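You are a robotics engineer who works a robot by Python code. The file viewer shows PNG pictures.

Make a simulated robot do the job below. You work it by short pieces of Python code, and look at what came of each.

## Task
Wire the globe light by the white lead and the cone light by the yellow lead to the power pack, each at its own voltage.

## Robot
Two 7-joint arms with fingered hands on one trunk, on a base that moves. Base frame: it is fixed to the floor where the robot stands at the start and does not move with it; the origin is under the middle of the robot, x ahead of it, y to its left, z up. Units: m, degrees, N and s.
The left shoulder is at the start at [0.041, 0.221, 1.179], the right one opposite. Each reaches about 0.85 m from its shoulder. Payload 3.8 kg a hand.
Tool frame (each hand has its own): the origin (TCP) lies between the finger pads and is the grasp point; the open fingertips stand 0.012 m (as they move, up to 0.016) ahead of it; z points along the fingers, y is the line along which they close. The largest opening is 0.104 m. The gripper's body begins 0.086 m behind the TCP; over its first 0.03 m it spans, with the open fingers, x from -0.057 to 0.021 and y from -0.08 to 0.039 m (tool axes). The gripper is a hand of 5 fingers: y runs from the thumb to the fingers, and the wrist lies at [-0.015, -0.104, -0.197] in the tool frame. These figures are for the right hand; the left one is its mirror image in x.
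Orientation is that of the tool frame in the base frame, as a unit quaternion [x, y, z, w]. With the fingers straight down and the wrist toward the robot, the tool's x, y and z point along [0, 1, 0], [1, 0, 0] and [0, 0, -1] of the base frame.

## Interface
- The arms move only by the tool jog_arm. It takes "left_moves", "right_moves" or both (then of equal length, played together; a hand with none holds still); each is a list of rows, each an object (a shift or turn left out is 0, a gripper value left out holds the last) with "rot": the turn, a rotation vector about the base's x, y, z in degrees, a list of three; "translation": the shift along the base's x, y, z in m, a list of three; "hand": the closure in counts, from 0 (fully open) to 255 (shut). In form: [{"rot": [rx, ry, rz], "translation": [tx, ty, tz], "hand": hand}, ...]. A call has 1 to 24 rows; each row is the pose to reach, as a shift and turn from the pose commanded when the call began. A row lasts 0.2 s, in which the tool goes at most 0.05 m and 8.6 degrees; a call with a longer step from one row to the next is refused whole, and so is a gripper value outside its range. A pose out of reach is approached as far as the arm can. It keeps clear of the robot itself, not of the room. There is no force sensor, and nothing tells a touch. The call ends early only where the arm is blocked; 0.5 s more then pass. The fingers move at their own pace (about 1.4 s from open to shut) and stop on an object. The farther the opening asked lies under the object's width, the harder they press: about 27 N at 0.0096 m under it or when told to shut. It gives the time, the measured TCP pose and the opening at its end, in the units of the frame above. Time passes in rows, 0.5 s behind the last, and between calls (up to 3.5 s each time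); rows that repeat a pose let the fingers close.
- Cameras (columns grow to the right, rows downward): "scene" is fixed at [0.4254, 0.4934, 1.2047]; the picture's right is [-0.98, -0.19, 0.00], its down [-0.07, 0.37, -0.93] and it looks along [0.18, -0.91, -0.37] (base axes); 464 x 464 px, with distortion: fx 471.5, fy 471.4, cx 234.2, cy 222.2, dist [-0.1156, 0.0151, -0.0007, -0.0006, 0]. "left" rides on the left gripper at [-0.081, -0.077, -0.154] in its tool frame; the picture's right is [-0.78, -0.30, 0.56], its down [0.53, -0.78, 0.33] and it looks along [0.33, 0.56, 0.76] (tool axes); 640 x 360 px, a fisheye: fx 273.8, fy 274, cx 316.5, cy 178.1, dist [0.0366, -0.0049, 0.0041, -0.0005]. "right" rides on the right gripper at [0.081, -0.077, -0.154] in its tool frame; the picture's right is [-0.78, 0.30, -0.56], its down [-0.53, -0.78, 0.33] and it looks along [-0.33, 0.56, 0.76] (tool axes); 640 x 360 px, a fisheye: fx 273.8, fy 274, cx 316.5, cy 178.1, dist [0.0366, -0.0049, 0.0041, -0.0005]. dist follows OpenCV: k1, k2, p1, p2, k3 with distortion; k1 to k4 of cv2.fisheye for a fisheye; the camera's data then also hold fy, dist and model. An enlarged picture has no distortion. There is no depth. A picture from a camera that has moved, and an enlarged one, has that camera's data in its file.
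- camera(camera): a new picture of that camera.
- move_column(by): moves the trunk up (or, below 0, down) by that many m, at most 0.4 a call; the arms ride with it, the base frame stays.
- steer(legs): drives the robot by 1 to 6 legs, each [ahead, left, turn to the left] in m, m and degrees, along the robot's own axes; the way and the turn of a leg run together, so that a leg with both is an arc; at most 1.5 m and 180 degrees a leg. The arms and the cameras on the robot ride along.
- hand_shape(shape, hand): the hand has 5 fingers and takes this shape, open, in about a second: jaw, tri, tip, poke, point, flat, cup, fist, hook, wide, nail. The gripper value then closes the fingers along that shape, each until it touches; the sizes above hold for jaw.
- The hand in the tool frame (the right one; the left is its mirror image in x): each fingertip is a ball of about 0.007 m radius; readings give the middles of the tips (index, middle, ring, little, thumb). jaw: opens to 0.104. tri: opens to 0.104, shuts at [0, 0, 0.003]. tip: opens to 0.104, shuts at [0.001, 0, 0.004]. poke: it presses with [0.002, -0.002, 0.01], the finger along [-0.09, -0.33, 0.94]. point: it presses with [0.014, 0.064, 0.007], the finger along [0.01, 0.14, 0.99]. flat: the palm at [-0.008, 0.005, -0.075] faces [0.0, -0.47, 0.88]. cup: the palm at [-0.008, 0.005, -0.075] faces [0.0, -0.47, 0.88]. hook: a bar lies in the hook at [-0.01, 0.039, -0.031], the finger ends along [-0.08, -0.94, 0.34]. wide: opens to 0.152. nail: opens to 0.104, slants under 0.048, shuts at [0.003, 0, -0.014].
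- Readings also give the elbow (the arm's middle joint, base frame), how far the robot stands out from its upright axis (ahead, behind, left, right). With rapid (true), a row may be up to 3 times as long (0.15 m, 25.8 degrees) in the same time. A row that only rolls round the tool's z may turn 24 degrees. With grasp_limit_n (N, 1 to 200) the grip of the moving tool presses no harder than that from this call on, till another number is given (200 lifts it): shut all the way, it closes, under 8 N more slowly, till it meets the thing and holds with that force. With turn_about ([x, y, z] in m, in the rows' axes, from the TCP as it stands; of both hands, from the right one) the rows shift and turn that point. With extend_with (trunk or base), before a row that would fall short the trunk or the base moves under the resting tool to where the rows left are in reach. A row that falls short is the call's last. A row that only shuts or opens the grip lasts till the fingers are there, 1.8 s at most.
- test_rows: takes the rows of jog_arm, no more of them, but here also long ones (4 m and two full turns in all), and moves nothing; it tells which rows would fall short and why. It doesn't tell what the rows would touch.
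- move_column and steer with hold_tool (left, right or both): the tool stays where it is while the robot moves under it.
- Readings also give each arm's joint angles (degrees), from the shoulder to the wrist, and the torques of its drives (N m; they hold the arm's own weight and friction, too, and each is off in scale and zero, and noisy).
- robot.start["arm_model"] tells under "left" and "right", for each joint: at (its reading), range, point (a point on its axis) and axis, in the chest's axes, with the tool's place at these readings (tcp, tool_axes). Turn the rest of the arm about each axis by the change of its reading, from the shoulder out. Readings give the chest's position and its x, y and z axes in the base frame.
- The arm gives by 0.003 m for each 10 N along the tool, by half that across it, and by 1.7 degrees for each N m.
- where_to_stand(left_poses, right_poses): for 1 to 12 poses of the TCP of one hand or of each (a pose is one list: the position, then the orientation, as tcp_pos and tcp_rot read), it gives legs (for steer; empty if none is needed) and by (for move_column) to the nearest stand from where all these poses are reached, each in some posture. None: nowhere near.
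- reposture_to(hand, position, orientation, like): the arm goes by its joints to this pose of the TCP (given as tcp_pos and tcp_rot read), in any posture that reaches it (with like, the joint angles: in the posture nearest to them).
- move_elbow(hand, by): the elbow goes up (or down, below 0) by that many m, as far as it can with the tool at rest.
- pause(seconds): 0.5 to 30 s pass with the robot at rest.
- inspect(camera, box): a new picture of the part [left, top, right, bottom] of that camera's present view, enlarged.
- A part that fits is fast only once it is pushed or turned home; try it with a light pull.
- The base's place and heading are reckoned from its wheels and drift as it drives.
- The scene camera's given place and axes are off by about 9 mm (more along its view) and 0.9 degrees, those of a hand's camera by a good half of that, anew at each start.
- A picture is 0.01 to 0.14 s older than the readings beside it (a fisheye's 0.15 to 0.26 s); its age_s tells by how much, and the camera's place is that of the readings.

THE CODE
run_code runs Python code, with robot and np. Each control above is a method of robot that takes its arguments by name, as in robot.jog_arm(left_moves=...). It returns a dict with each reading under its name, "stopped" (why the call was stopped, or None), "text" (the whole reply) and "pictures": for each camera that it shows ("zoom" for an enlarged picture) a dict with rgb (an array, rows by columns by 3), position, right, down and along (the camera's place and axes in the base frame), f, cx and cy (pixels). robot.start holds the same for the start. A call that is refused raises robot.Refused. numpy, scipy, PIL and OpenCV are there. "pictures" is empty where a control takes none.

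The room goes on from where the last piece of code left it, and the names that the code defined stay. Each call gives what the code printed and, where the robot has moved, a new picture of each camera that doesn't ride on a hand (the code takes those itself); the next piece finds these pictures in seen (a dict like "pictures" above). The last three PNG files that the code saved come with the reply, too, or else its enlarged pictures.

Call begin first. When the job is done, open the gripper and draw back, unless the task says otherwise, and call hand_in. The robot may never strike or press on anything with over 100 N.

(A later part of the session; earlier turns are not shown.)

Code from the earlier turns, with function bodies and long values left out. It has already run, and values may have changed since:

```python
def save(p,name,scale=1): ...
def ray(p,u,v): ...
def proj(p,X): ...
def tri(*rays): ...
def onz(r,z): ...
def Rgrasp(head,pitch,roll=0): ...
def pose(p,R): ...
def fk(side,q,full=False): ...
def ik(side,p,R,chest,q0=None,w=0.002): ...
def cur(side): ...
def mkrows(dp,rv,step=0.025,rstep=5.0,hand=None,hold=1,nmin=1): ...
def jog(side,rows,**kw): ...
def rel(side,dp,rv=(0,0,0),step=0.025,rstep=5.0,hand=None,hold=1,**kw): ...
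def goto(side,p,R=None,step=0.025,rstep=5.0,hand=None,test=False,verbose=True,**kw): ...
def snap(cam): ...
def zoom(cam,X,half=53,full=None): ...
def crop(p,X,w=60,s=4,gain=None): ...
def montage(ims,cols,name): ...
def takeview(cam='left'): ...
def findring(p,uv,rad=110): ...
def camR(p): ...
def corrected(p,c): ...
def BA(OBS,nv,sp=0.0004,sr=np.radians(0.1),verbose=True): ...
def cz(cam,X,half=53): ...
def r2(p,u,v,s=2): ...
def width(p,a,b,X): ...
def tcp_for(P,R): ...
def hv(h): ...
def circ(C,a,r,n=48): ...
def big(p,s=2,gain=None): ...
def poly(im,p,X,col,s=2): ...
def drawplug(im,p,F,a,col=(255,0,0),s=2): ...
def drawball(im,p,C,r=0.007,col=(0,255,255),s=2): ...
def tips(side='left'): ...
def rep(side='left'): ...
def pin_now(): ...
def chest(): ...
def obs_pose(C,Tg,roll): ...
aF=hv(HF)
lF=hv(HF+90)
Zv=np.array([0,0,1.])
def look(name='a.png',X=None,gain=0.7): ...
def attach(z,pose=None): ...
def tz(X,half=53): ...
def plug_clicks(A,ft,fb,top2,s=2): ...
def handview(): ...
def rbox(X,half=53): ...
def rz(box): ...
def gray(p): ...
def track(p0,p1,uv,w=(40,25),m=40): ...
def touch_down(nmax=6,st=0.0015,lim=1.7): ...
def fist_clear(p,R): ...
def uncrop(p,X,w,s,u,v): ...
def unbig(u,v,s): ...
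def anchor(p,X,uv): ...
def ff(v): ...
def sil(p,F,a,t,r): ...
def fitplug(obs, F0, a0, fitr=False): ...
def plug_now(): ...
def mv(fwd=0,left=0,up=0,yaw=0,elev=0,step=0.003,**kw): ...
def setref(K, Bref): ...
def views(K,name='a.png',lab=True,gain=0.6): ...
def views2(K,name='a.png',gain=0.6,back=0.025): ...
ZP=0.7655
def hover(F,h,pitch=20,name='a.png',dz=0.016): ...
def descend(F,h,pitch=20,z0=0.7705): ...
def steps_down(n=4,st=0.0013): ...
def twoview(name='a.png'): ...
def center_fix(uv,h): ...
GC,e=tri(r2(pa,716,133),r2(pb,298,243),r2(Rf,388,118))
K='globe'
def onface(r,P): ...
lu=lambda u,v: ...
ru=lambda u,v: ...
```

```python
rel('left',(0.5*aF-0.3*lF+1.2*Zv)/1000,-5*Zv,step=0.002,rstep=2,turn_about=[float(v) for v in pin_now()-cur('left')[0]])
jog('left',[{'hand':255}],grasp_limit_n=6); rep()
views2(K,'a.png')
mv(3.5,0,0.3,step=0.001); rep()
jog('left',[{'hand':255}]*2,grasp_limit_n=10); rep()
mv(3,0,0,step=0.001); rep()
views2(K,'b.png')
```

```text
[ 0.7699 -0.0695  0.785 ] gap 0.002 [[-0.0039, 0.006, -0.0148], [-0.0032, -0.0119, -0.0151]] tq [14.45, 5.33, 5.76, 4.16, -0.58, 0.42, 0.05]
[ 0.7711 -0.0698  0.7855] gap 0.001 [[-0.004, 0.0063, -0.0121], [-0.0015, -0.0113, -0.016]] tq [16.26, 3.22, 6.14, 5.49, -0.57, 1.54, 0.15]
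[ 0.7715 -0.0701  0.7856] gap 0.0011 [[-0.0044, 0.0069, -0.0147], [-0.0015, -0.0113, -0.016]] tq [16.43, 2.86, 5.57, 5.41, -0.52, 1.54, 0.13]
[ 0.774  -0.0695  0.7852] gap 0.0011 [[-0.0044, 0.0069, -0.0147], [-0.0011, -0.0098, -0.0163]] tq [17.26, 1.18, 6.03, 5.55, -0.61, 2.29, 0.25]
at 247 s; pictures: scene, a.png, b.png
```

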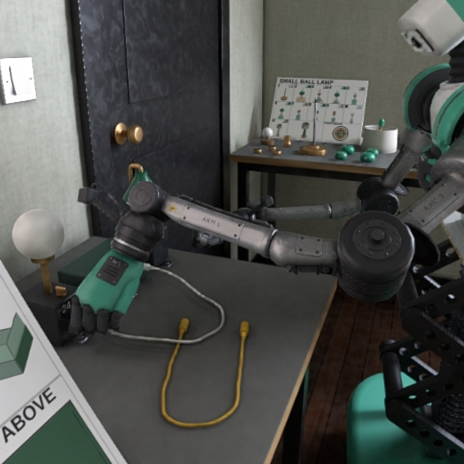

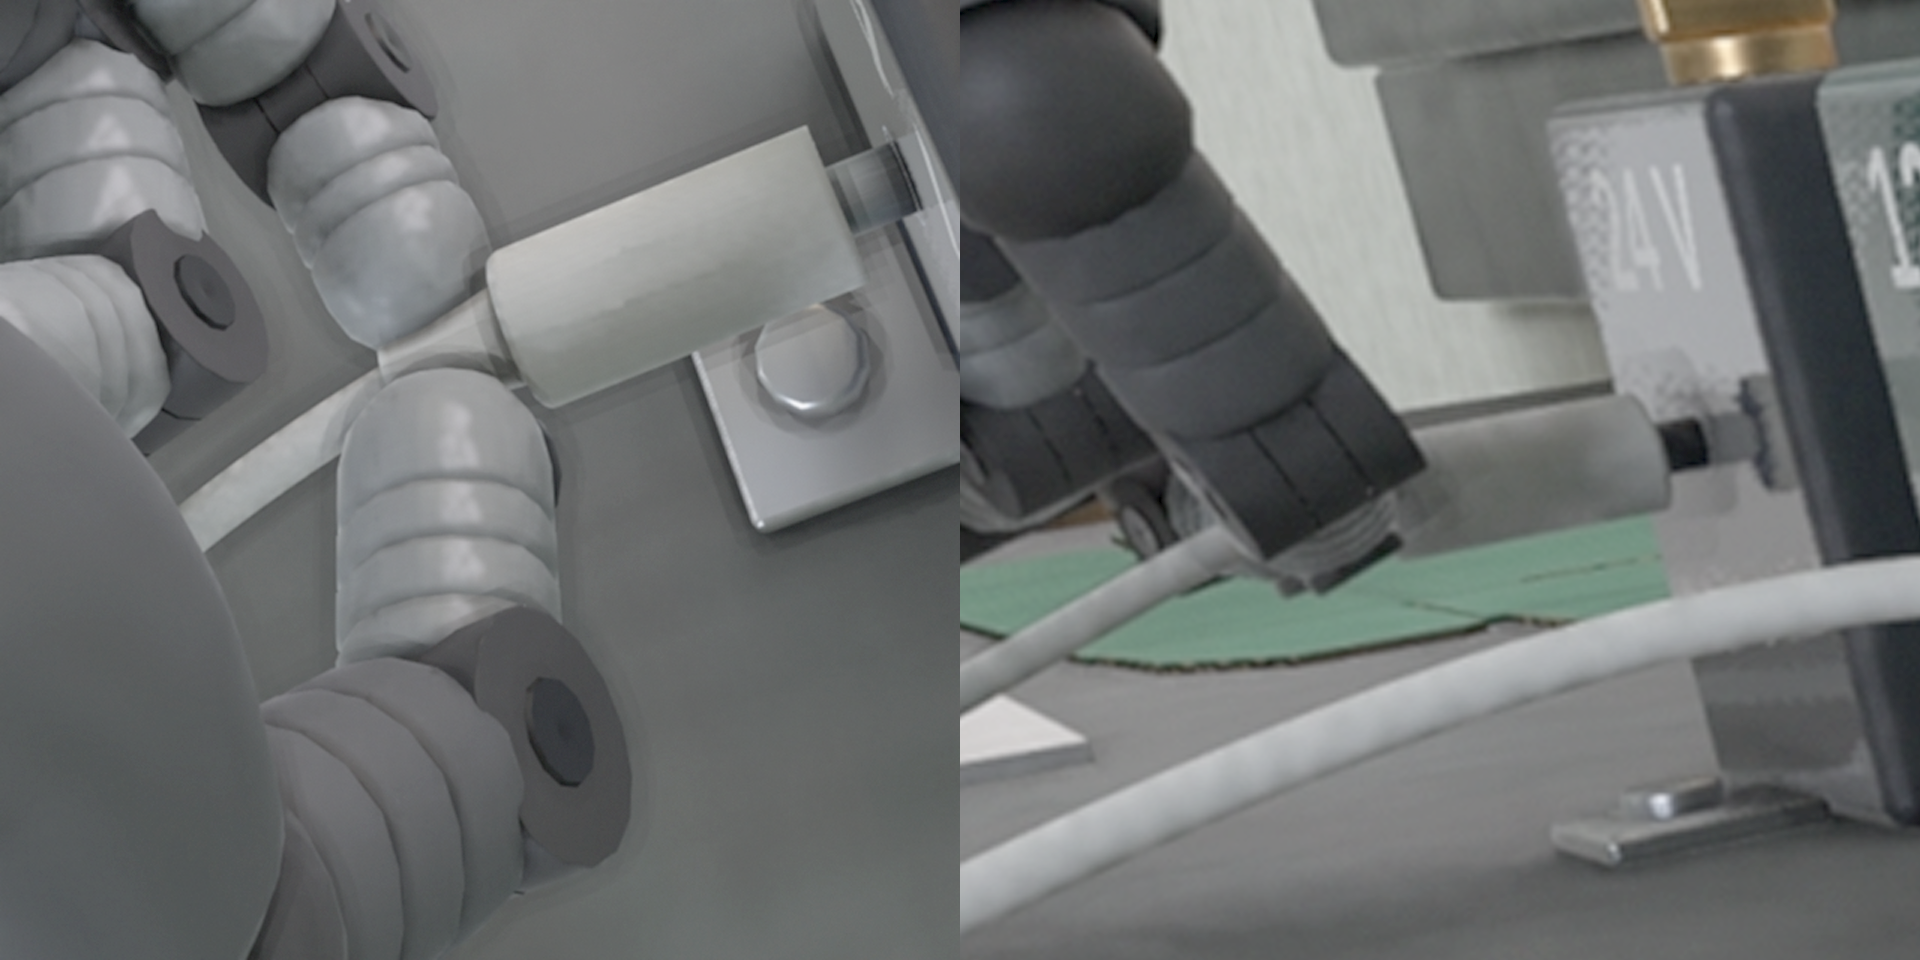

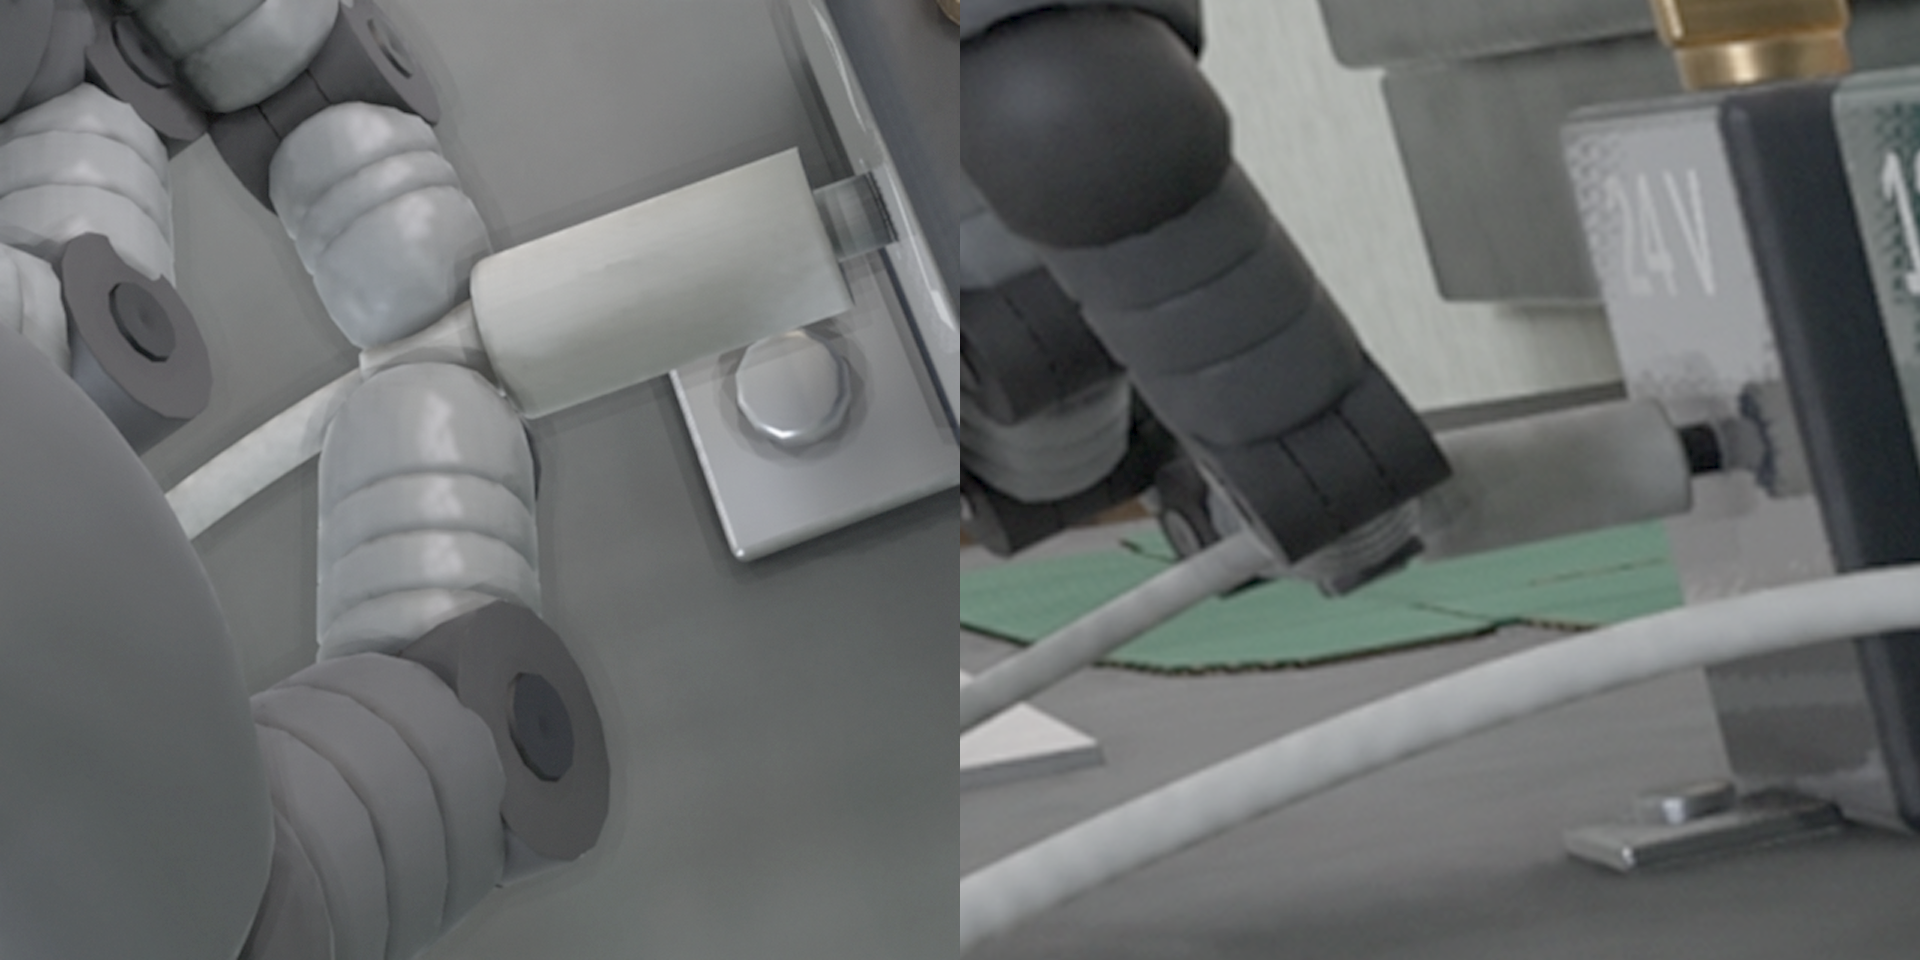

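```python
mv(3,-1,0,step=0.001); rep()
views2(K,'a.png')
mv(2.5,0,0,step=0.001); rep()
views2(K,'b.png')
```

```text
[ 0.7778 -0.0711  0.7842] gap 0.0017 [[-0.0041, 0.0062, -0.0138], [-0.0011, -0.0098, -0.0163]] tq [17.78, 1.33, 5.58, 5.77, -0.46, 1.98, 0.13]
[ 0.7772 -0.0712  0.7856] gap 0.0017 [[-0.0041, 0.0062, -0.0138], [-0.0011, -0.0098, -0.0163]] tq [17.29, 1.76, 5.84, 6.4, -0.47, 2.24, 0.25]
at 249 s; pictures: scene, a.png, b.png
```

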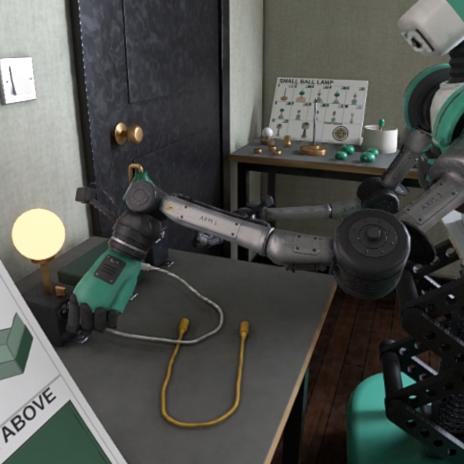

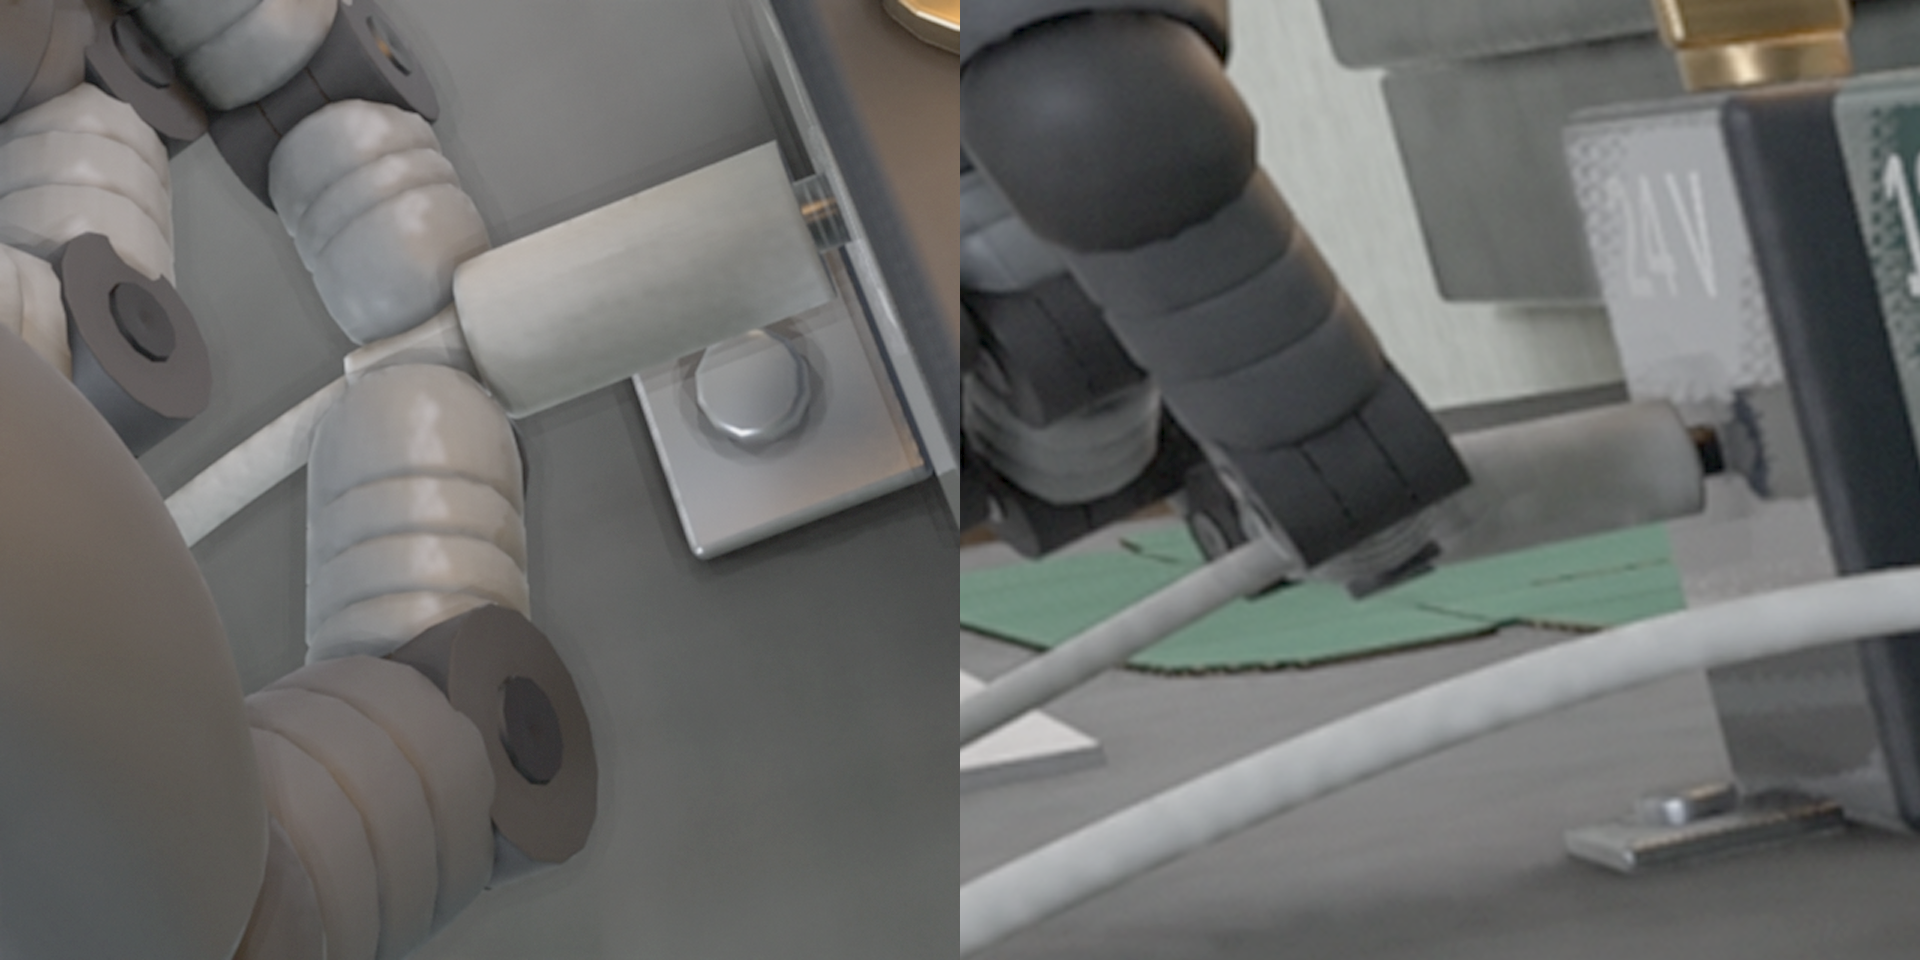

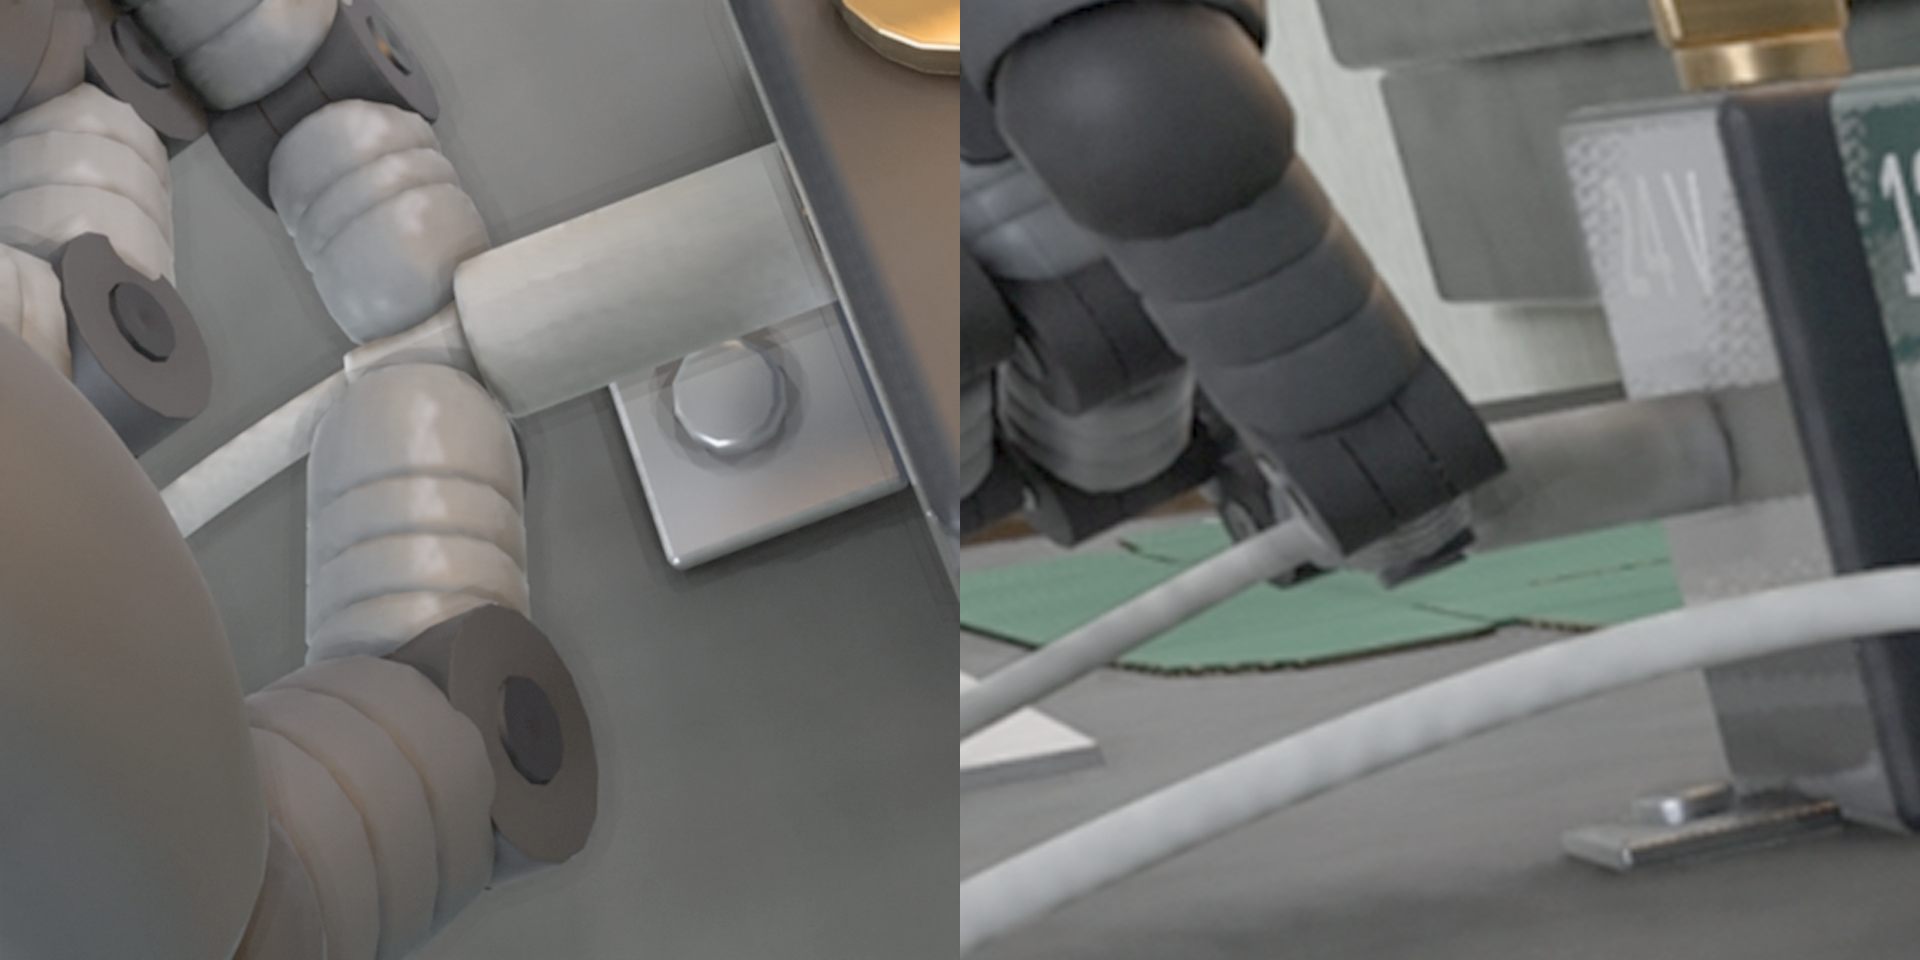

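```python
mv(1.8,0,0,step=0.001); rep()
mv(-5,0,0,step=0.001); rep()
jog('left',[{'hand':255}]*2,grasp_limit_n=5)
mv(-3,0,0,step=0.001); rep()
views2(K,'a.png')
mv(1,0,0); jog('left',[{'hand':190}]); rep()
mv(-15,0,35,step=0.005)
Rg=Rgrasp(-80,15)
goto('left',[0.66,-0.09,0.86],Rgrasp(-45,20))
goto('left',[0.59,-0.09,0.87],Rg)
Lf=attach(snap('left')); save(Lf,'b.png',2)
save(robot.inspect(camera='scene',box=[40,240,280,464])['pictures']['zoom'],'c.png',2)
```

```text
[ 0.7775 -0.0711  0.7858] gap 0.0017 [[-0.0041, 0.0062, -0.0138], [-0.0003, -0.0107, -0.0155]] tq [18.9, 0.26, 5.65, 6.24, -0.58, 2.76, 0.37]
[ 0.7784 -0.0713  0.7849] gap 0.0016 [[-0.0041, 0.0062, -0.0138], [-0.0009, -0.0093, -0.0158]] tq [16.43, 1.43, 5.04, 5.02, -0.26, 1.39, 0.02]
[ 0.7778 -0.0727  0.7858] gap 0.0014 [[-0.0041, 0.0062, -0.0138], [-0.0023, -0.0109, -0.0152]] tq [14.7, 2.71, 4.83, 4.23, -0.15, 0.42, -0.11]
[ 0.7782 -0.073   0.7855] gap 0.0259 [[-0.0022, 0.0215, -0.0137], [-0.0025, -0.0213, -0.0149]] tq [14.37, 5.43, 5.15, 4.06, -0.64, 0.22, 0.0]
left at [ 0.6606 -0.0898  0.8592] err [ 0.0006  0.0002 -0.0008] rot err 0.24 q [40.5, 79.4, -26.7, 111.8, 49.9, -66.4, 83.4] elbow [0.2202, 0.0138, 1.0189] gap 0.0259
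left at [ 0.5893 -0.0894  0.8703] err [-0.0007  0.0006  0.0003] rot err 0.61 q [38.0, 107.2, -35.9, 116.1, 91.5, -34.6, 36.1] elbow [0.1613, 0.0134, 1.1451] gap 0.0259
at 260 s; pictures: scene, a.png, b.png, c.png
```

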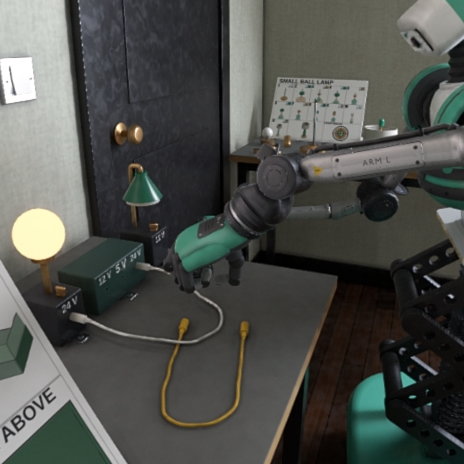

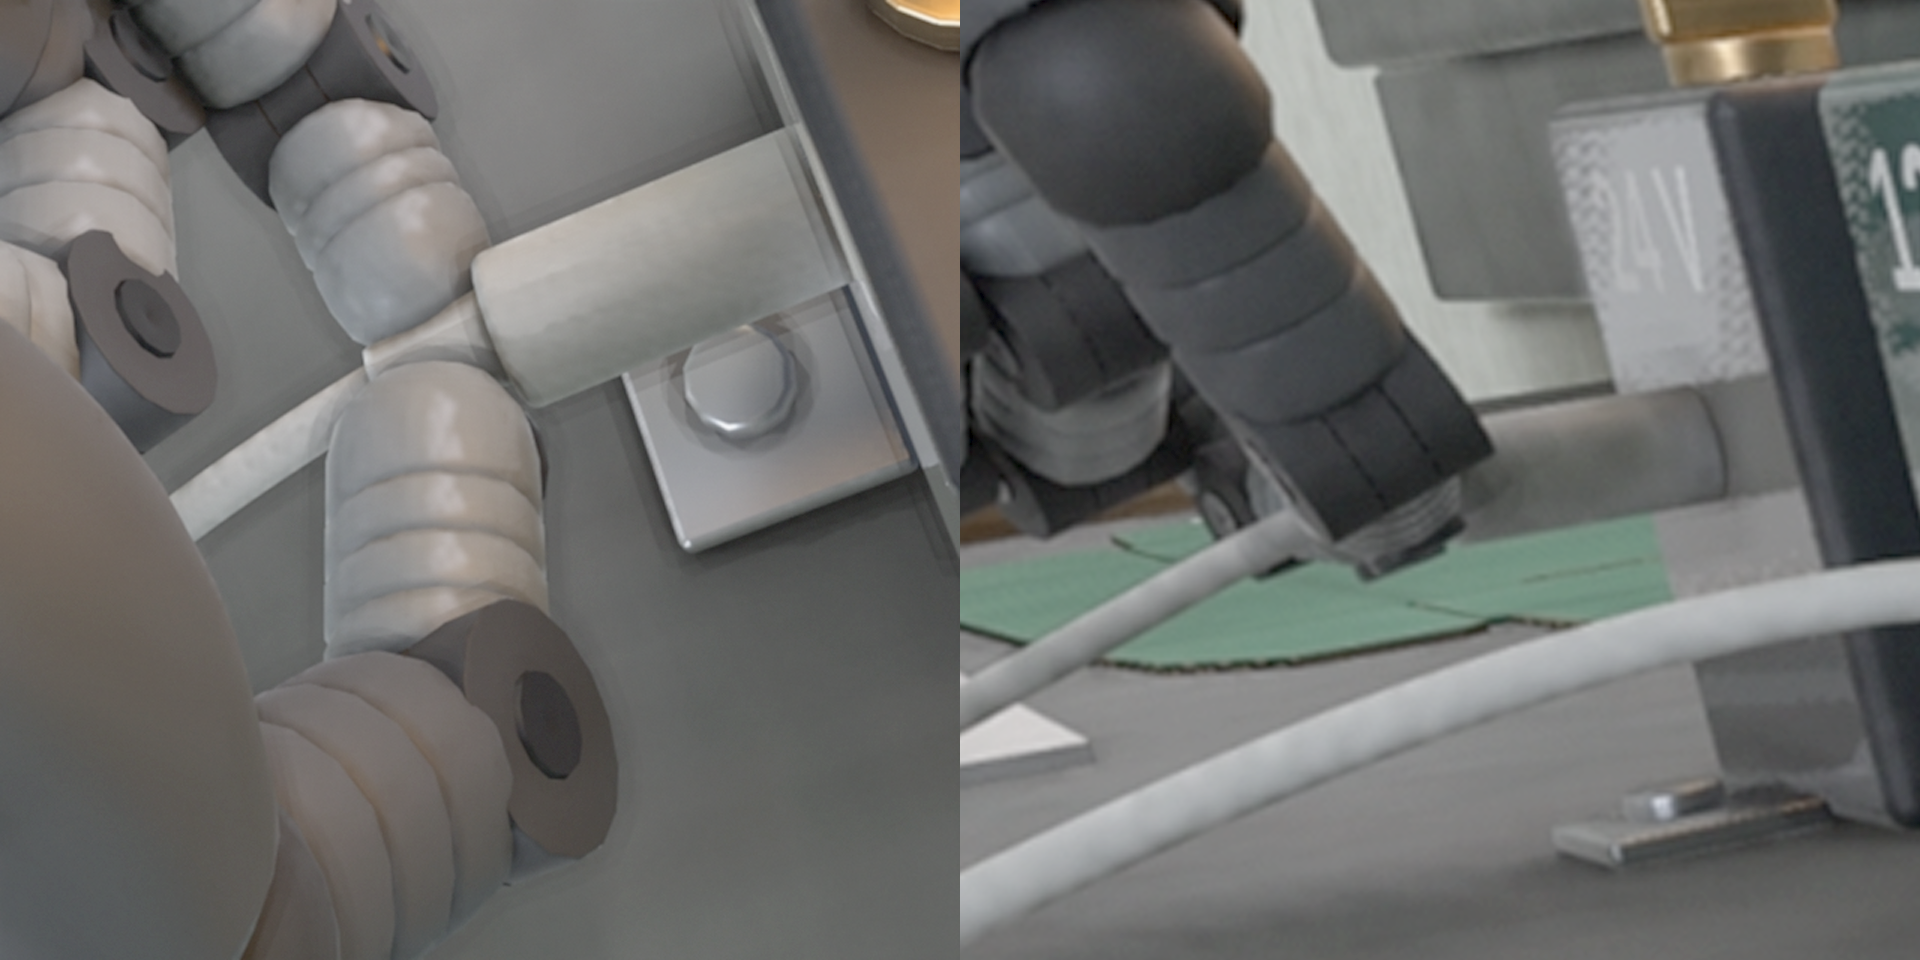

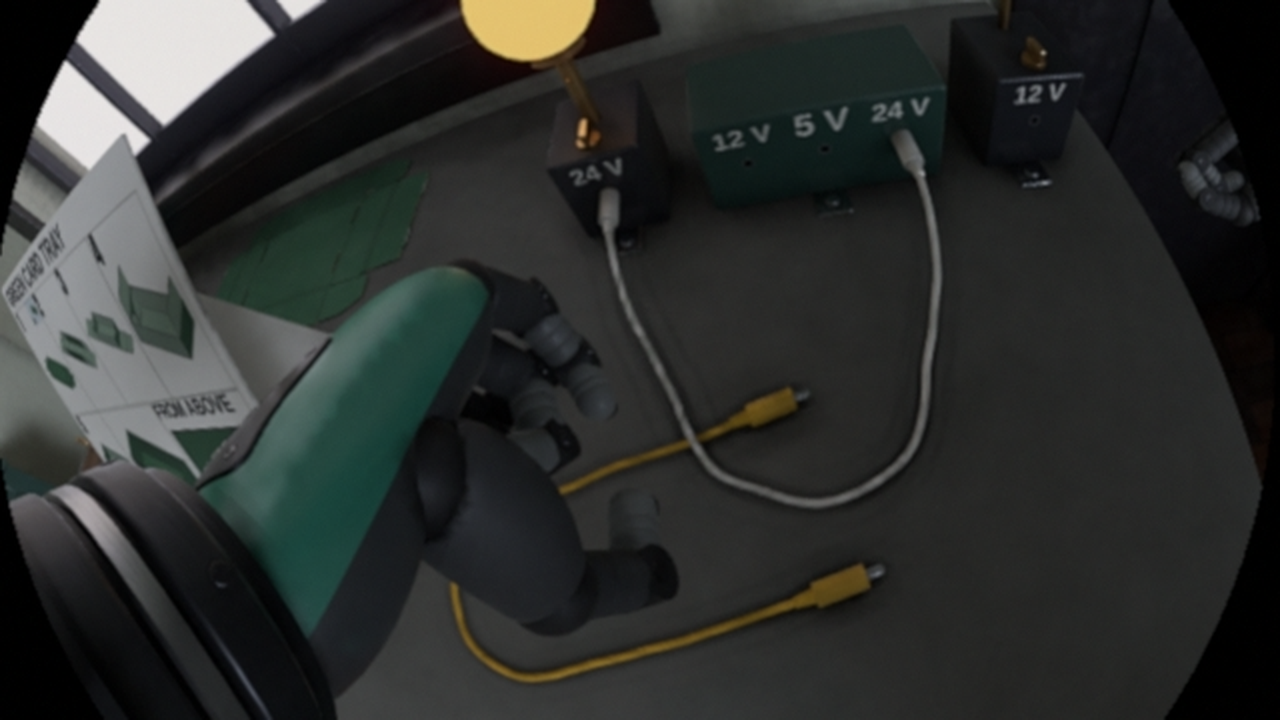

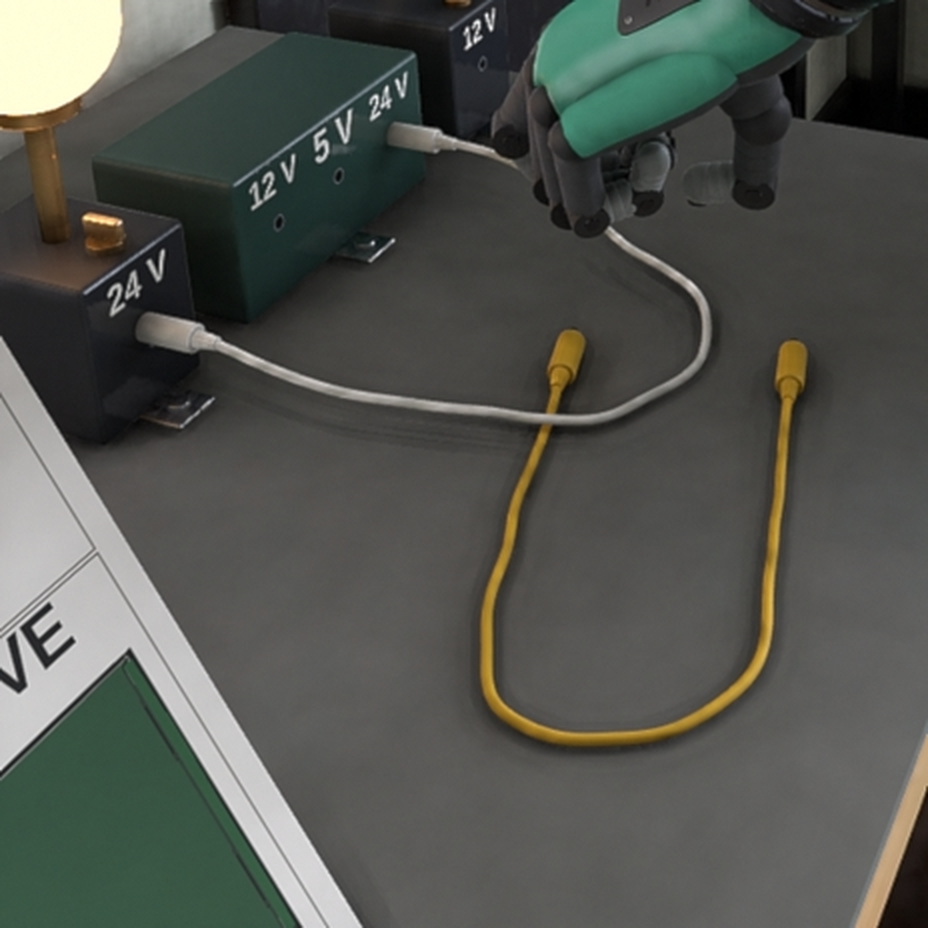

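```python
y1F=onz(r2(Lf,793,399),ZP); y1B=onz(r2(Lf,749,414),ZP); hy1=np.degrees(np.arctan2(*(y1F-y1B)[[1,0]])); print(y1F,y1B,hy1)
y2F=onz(r2(Lf,866,577),ZP); y2B=onz(r2(Lf,815,594),ZP); hy2=np.degrees(np.arctan2(*(y2F-y2B)[[1,0]])); print(y2F,y2B,hy2)
G=y1F-0.016*hv(hy1); Sx=robot.inspect(camera='scene',box=[40,240,280,464])['pictures']['zoom']
for uv in [(660,370),(690,437),(712,470),(745,487),(790,500),(820,504),(870,487),(910,450)]:
    X=onz(r2(Lf,*uv),0.764)-G; print(uv,'along %.0f side %.0f'%(X@hv(hy1)*1000,X@hv(hy1+90)*1000))
A=hover(y1F,hy1,dz=0.022); save(snap('left'),'b.png',2)
save(robot.inspect(camera='scene',box=[130,270,250,390])['pictures']['zoom'],'c.png',2)
```

```text
[ 0.6427 -0.1517  0.7655] [ 0.6415 -0.1265  0.7655] -87.27453549859054
[ 0.5423 -0.1629  0.7655] [ 0.5407 -0.1374  0.7655] -86.50437085133107
(660, 370) along -52 side 46
(690, 437) along -44 side -1
(712, 470) along -37 side -24
(745, 487) along -22 side -38
(790, 500) along -2 side -52
(820, 504) along 12 side -59
(870, 487) along 38 side -59
(910, 450) along 64 side -48
left at [ 0.6423 -0.139   0.8175] err [-0.0008 -0.0009  0.001 ] rot err 0.42 q [37.2, 80.3, -29.6, 104.0, 83.2, -45.9, 26.7] elbow [0.2149, 0.0161, 1.0198] gap 0.0259
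left at [ 0.6437 -0.1381  0.7718] err [ 0.0006  0.     -0.0017] rot err 0.17 q [34.1, 77.4, -31.7, 101.4, 80.2, -40.9, 25.3] elbow [0.2214, 0.0125, 1.0038] gap 0.0259
[ 0.6437 -0.1381  0.7718] gap 0.0259 [[-0.0022, 0.0215, -0.0137], [-0.0025, -0.0213, -0.0149]] tq [8.28, 10.88, 7.45, 2.11, 0.03, 0.76, -0.02]
at 263 s; pictures: scene, a.png, b.png, c.png
```

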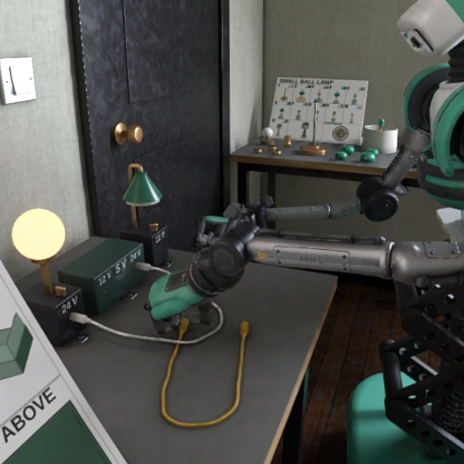

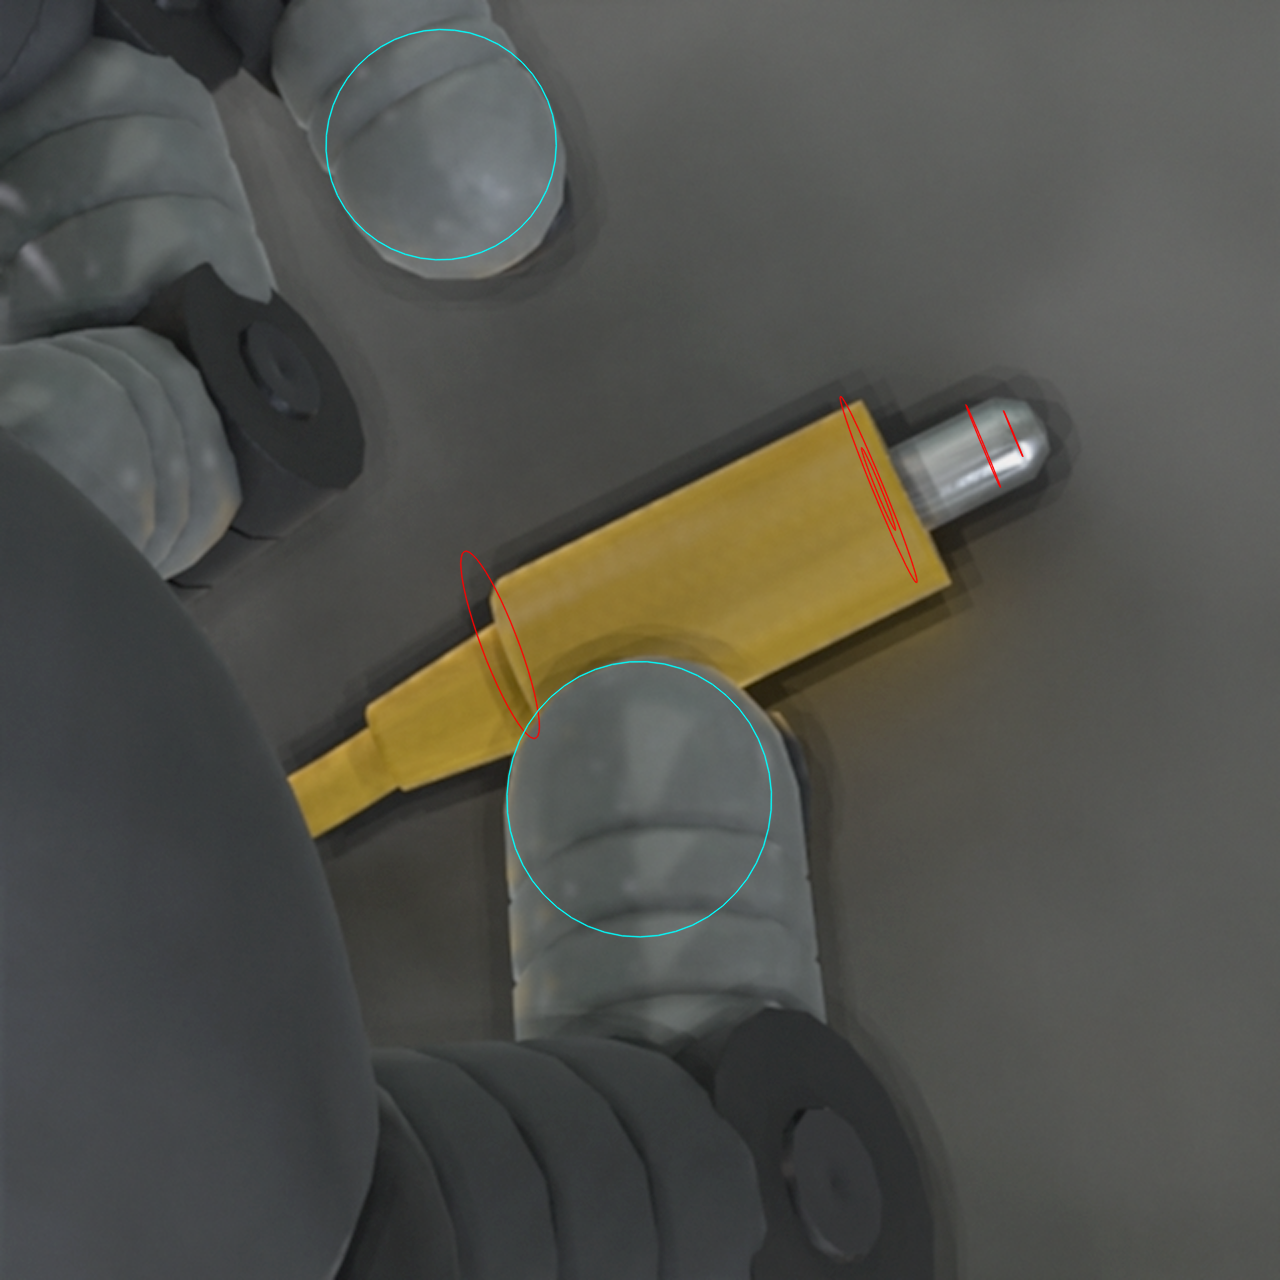

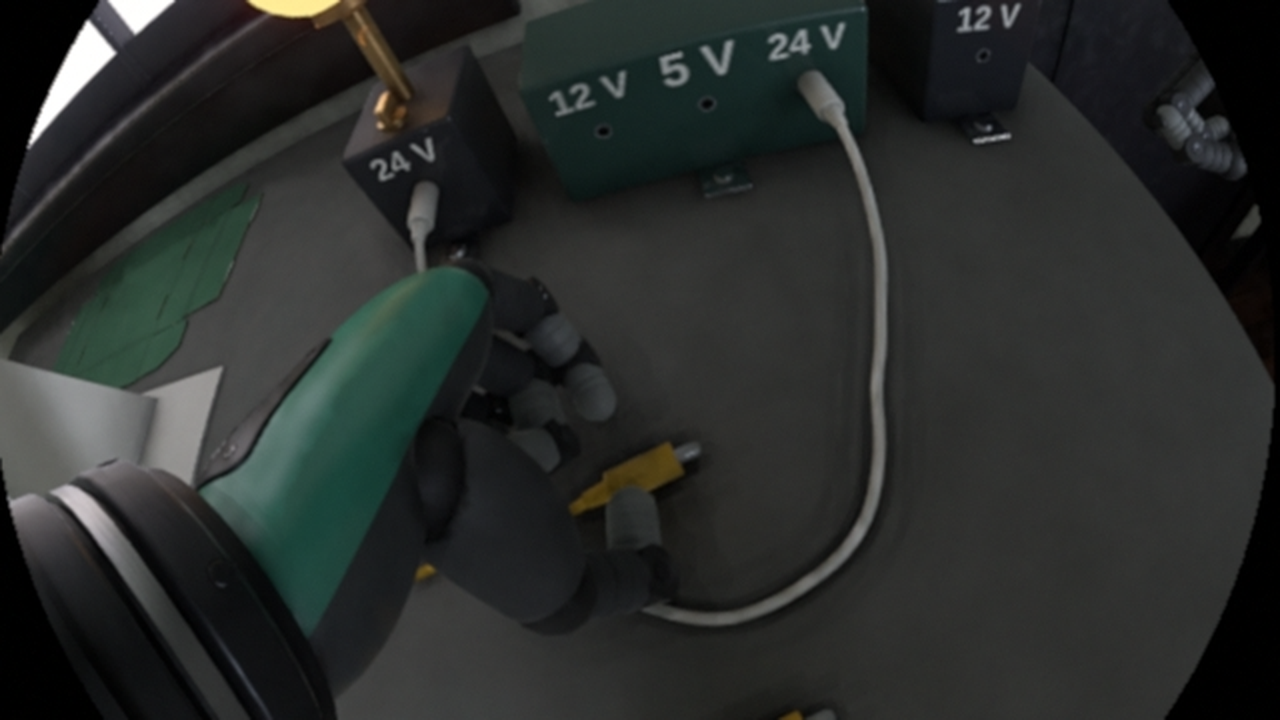

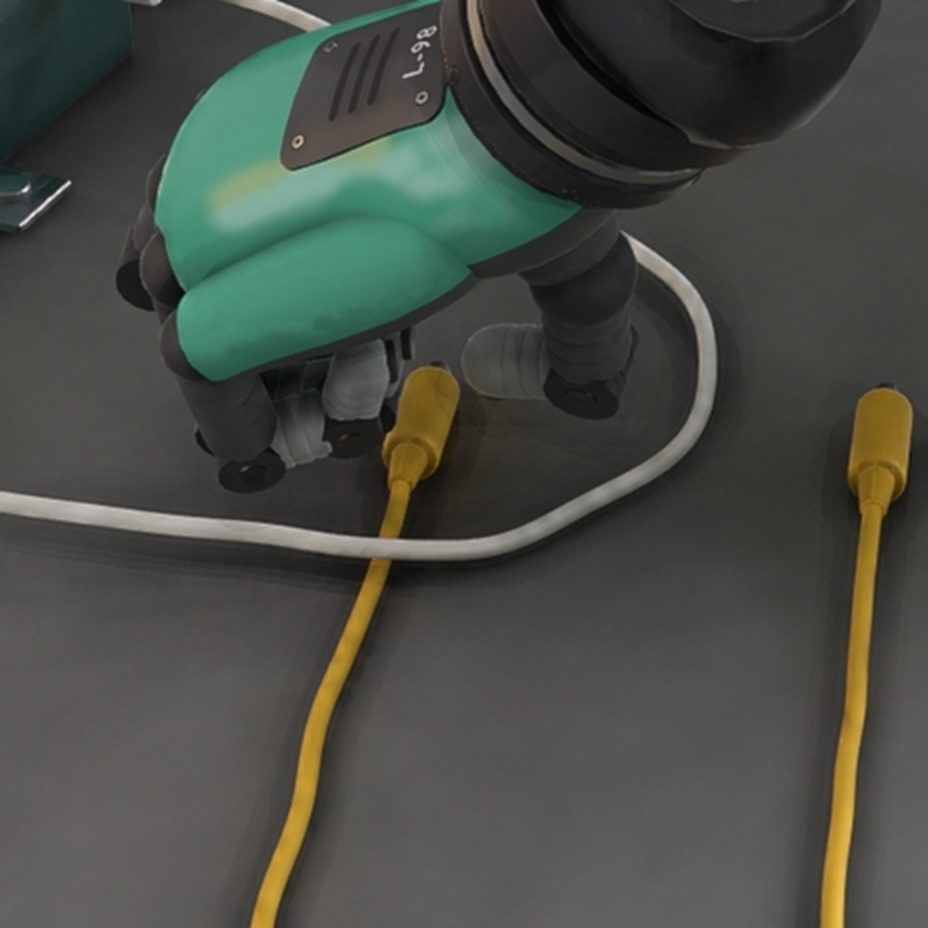

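```python
y1F,hy1=plug_clicks(A,(861,400),(952,582),(500,578)); print(y1F,hy1)
jog('left',[{'hand':203}]); rep()
descend(y1F+0.0015*hv(hy1+90),hy1,pitch=19,z0=0.772); steps_down(3); twoview()
save(robot.inspect(camera='scene',box=[145,285,223,363])['pictures']['zoom'],'c.png',2)
```

```text
[ 0.6421 -0.1533  0.7655] -83.11432851896296
[ 0.6437 -0.1383  0.7723] gap 0.0201 [[-0.0027, 0.0166, -0.0129], [-0.0021, -0.018, -0.0148]] tq [8.59, 10.95, 7.59, 1.51, 0.08, 0.72, -0.05]
[ 0.6421 -0.1367  0.7713] [9.24, 11.06, 7.73, 1.7, -0.14, 0.83, -0.04]
[ 0.6408 -0.1369  0.7712] [8.11, 11.4, 7.7, 1.72, -0.02, 0.69, -0.05]
[ 0.6415 -0.1364  0.7693] [8.24, 10.78, 7.63, 1.9, -0.07, 0.81, -0.05]
[ 0.6424 -0.1373  0.7688] [8.31, 10.53, 7.67, 1.6, -0.07, 0.78, -0.03]
at 268 s; pictures: scene, a.png, c.png
```

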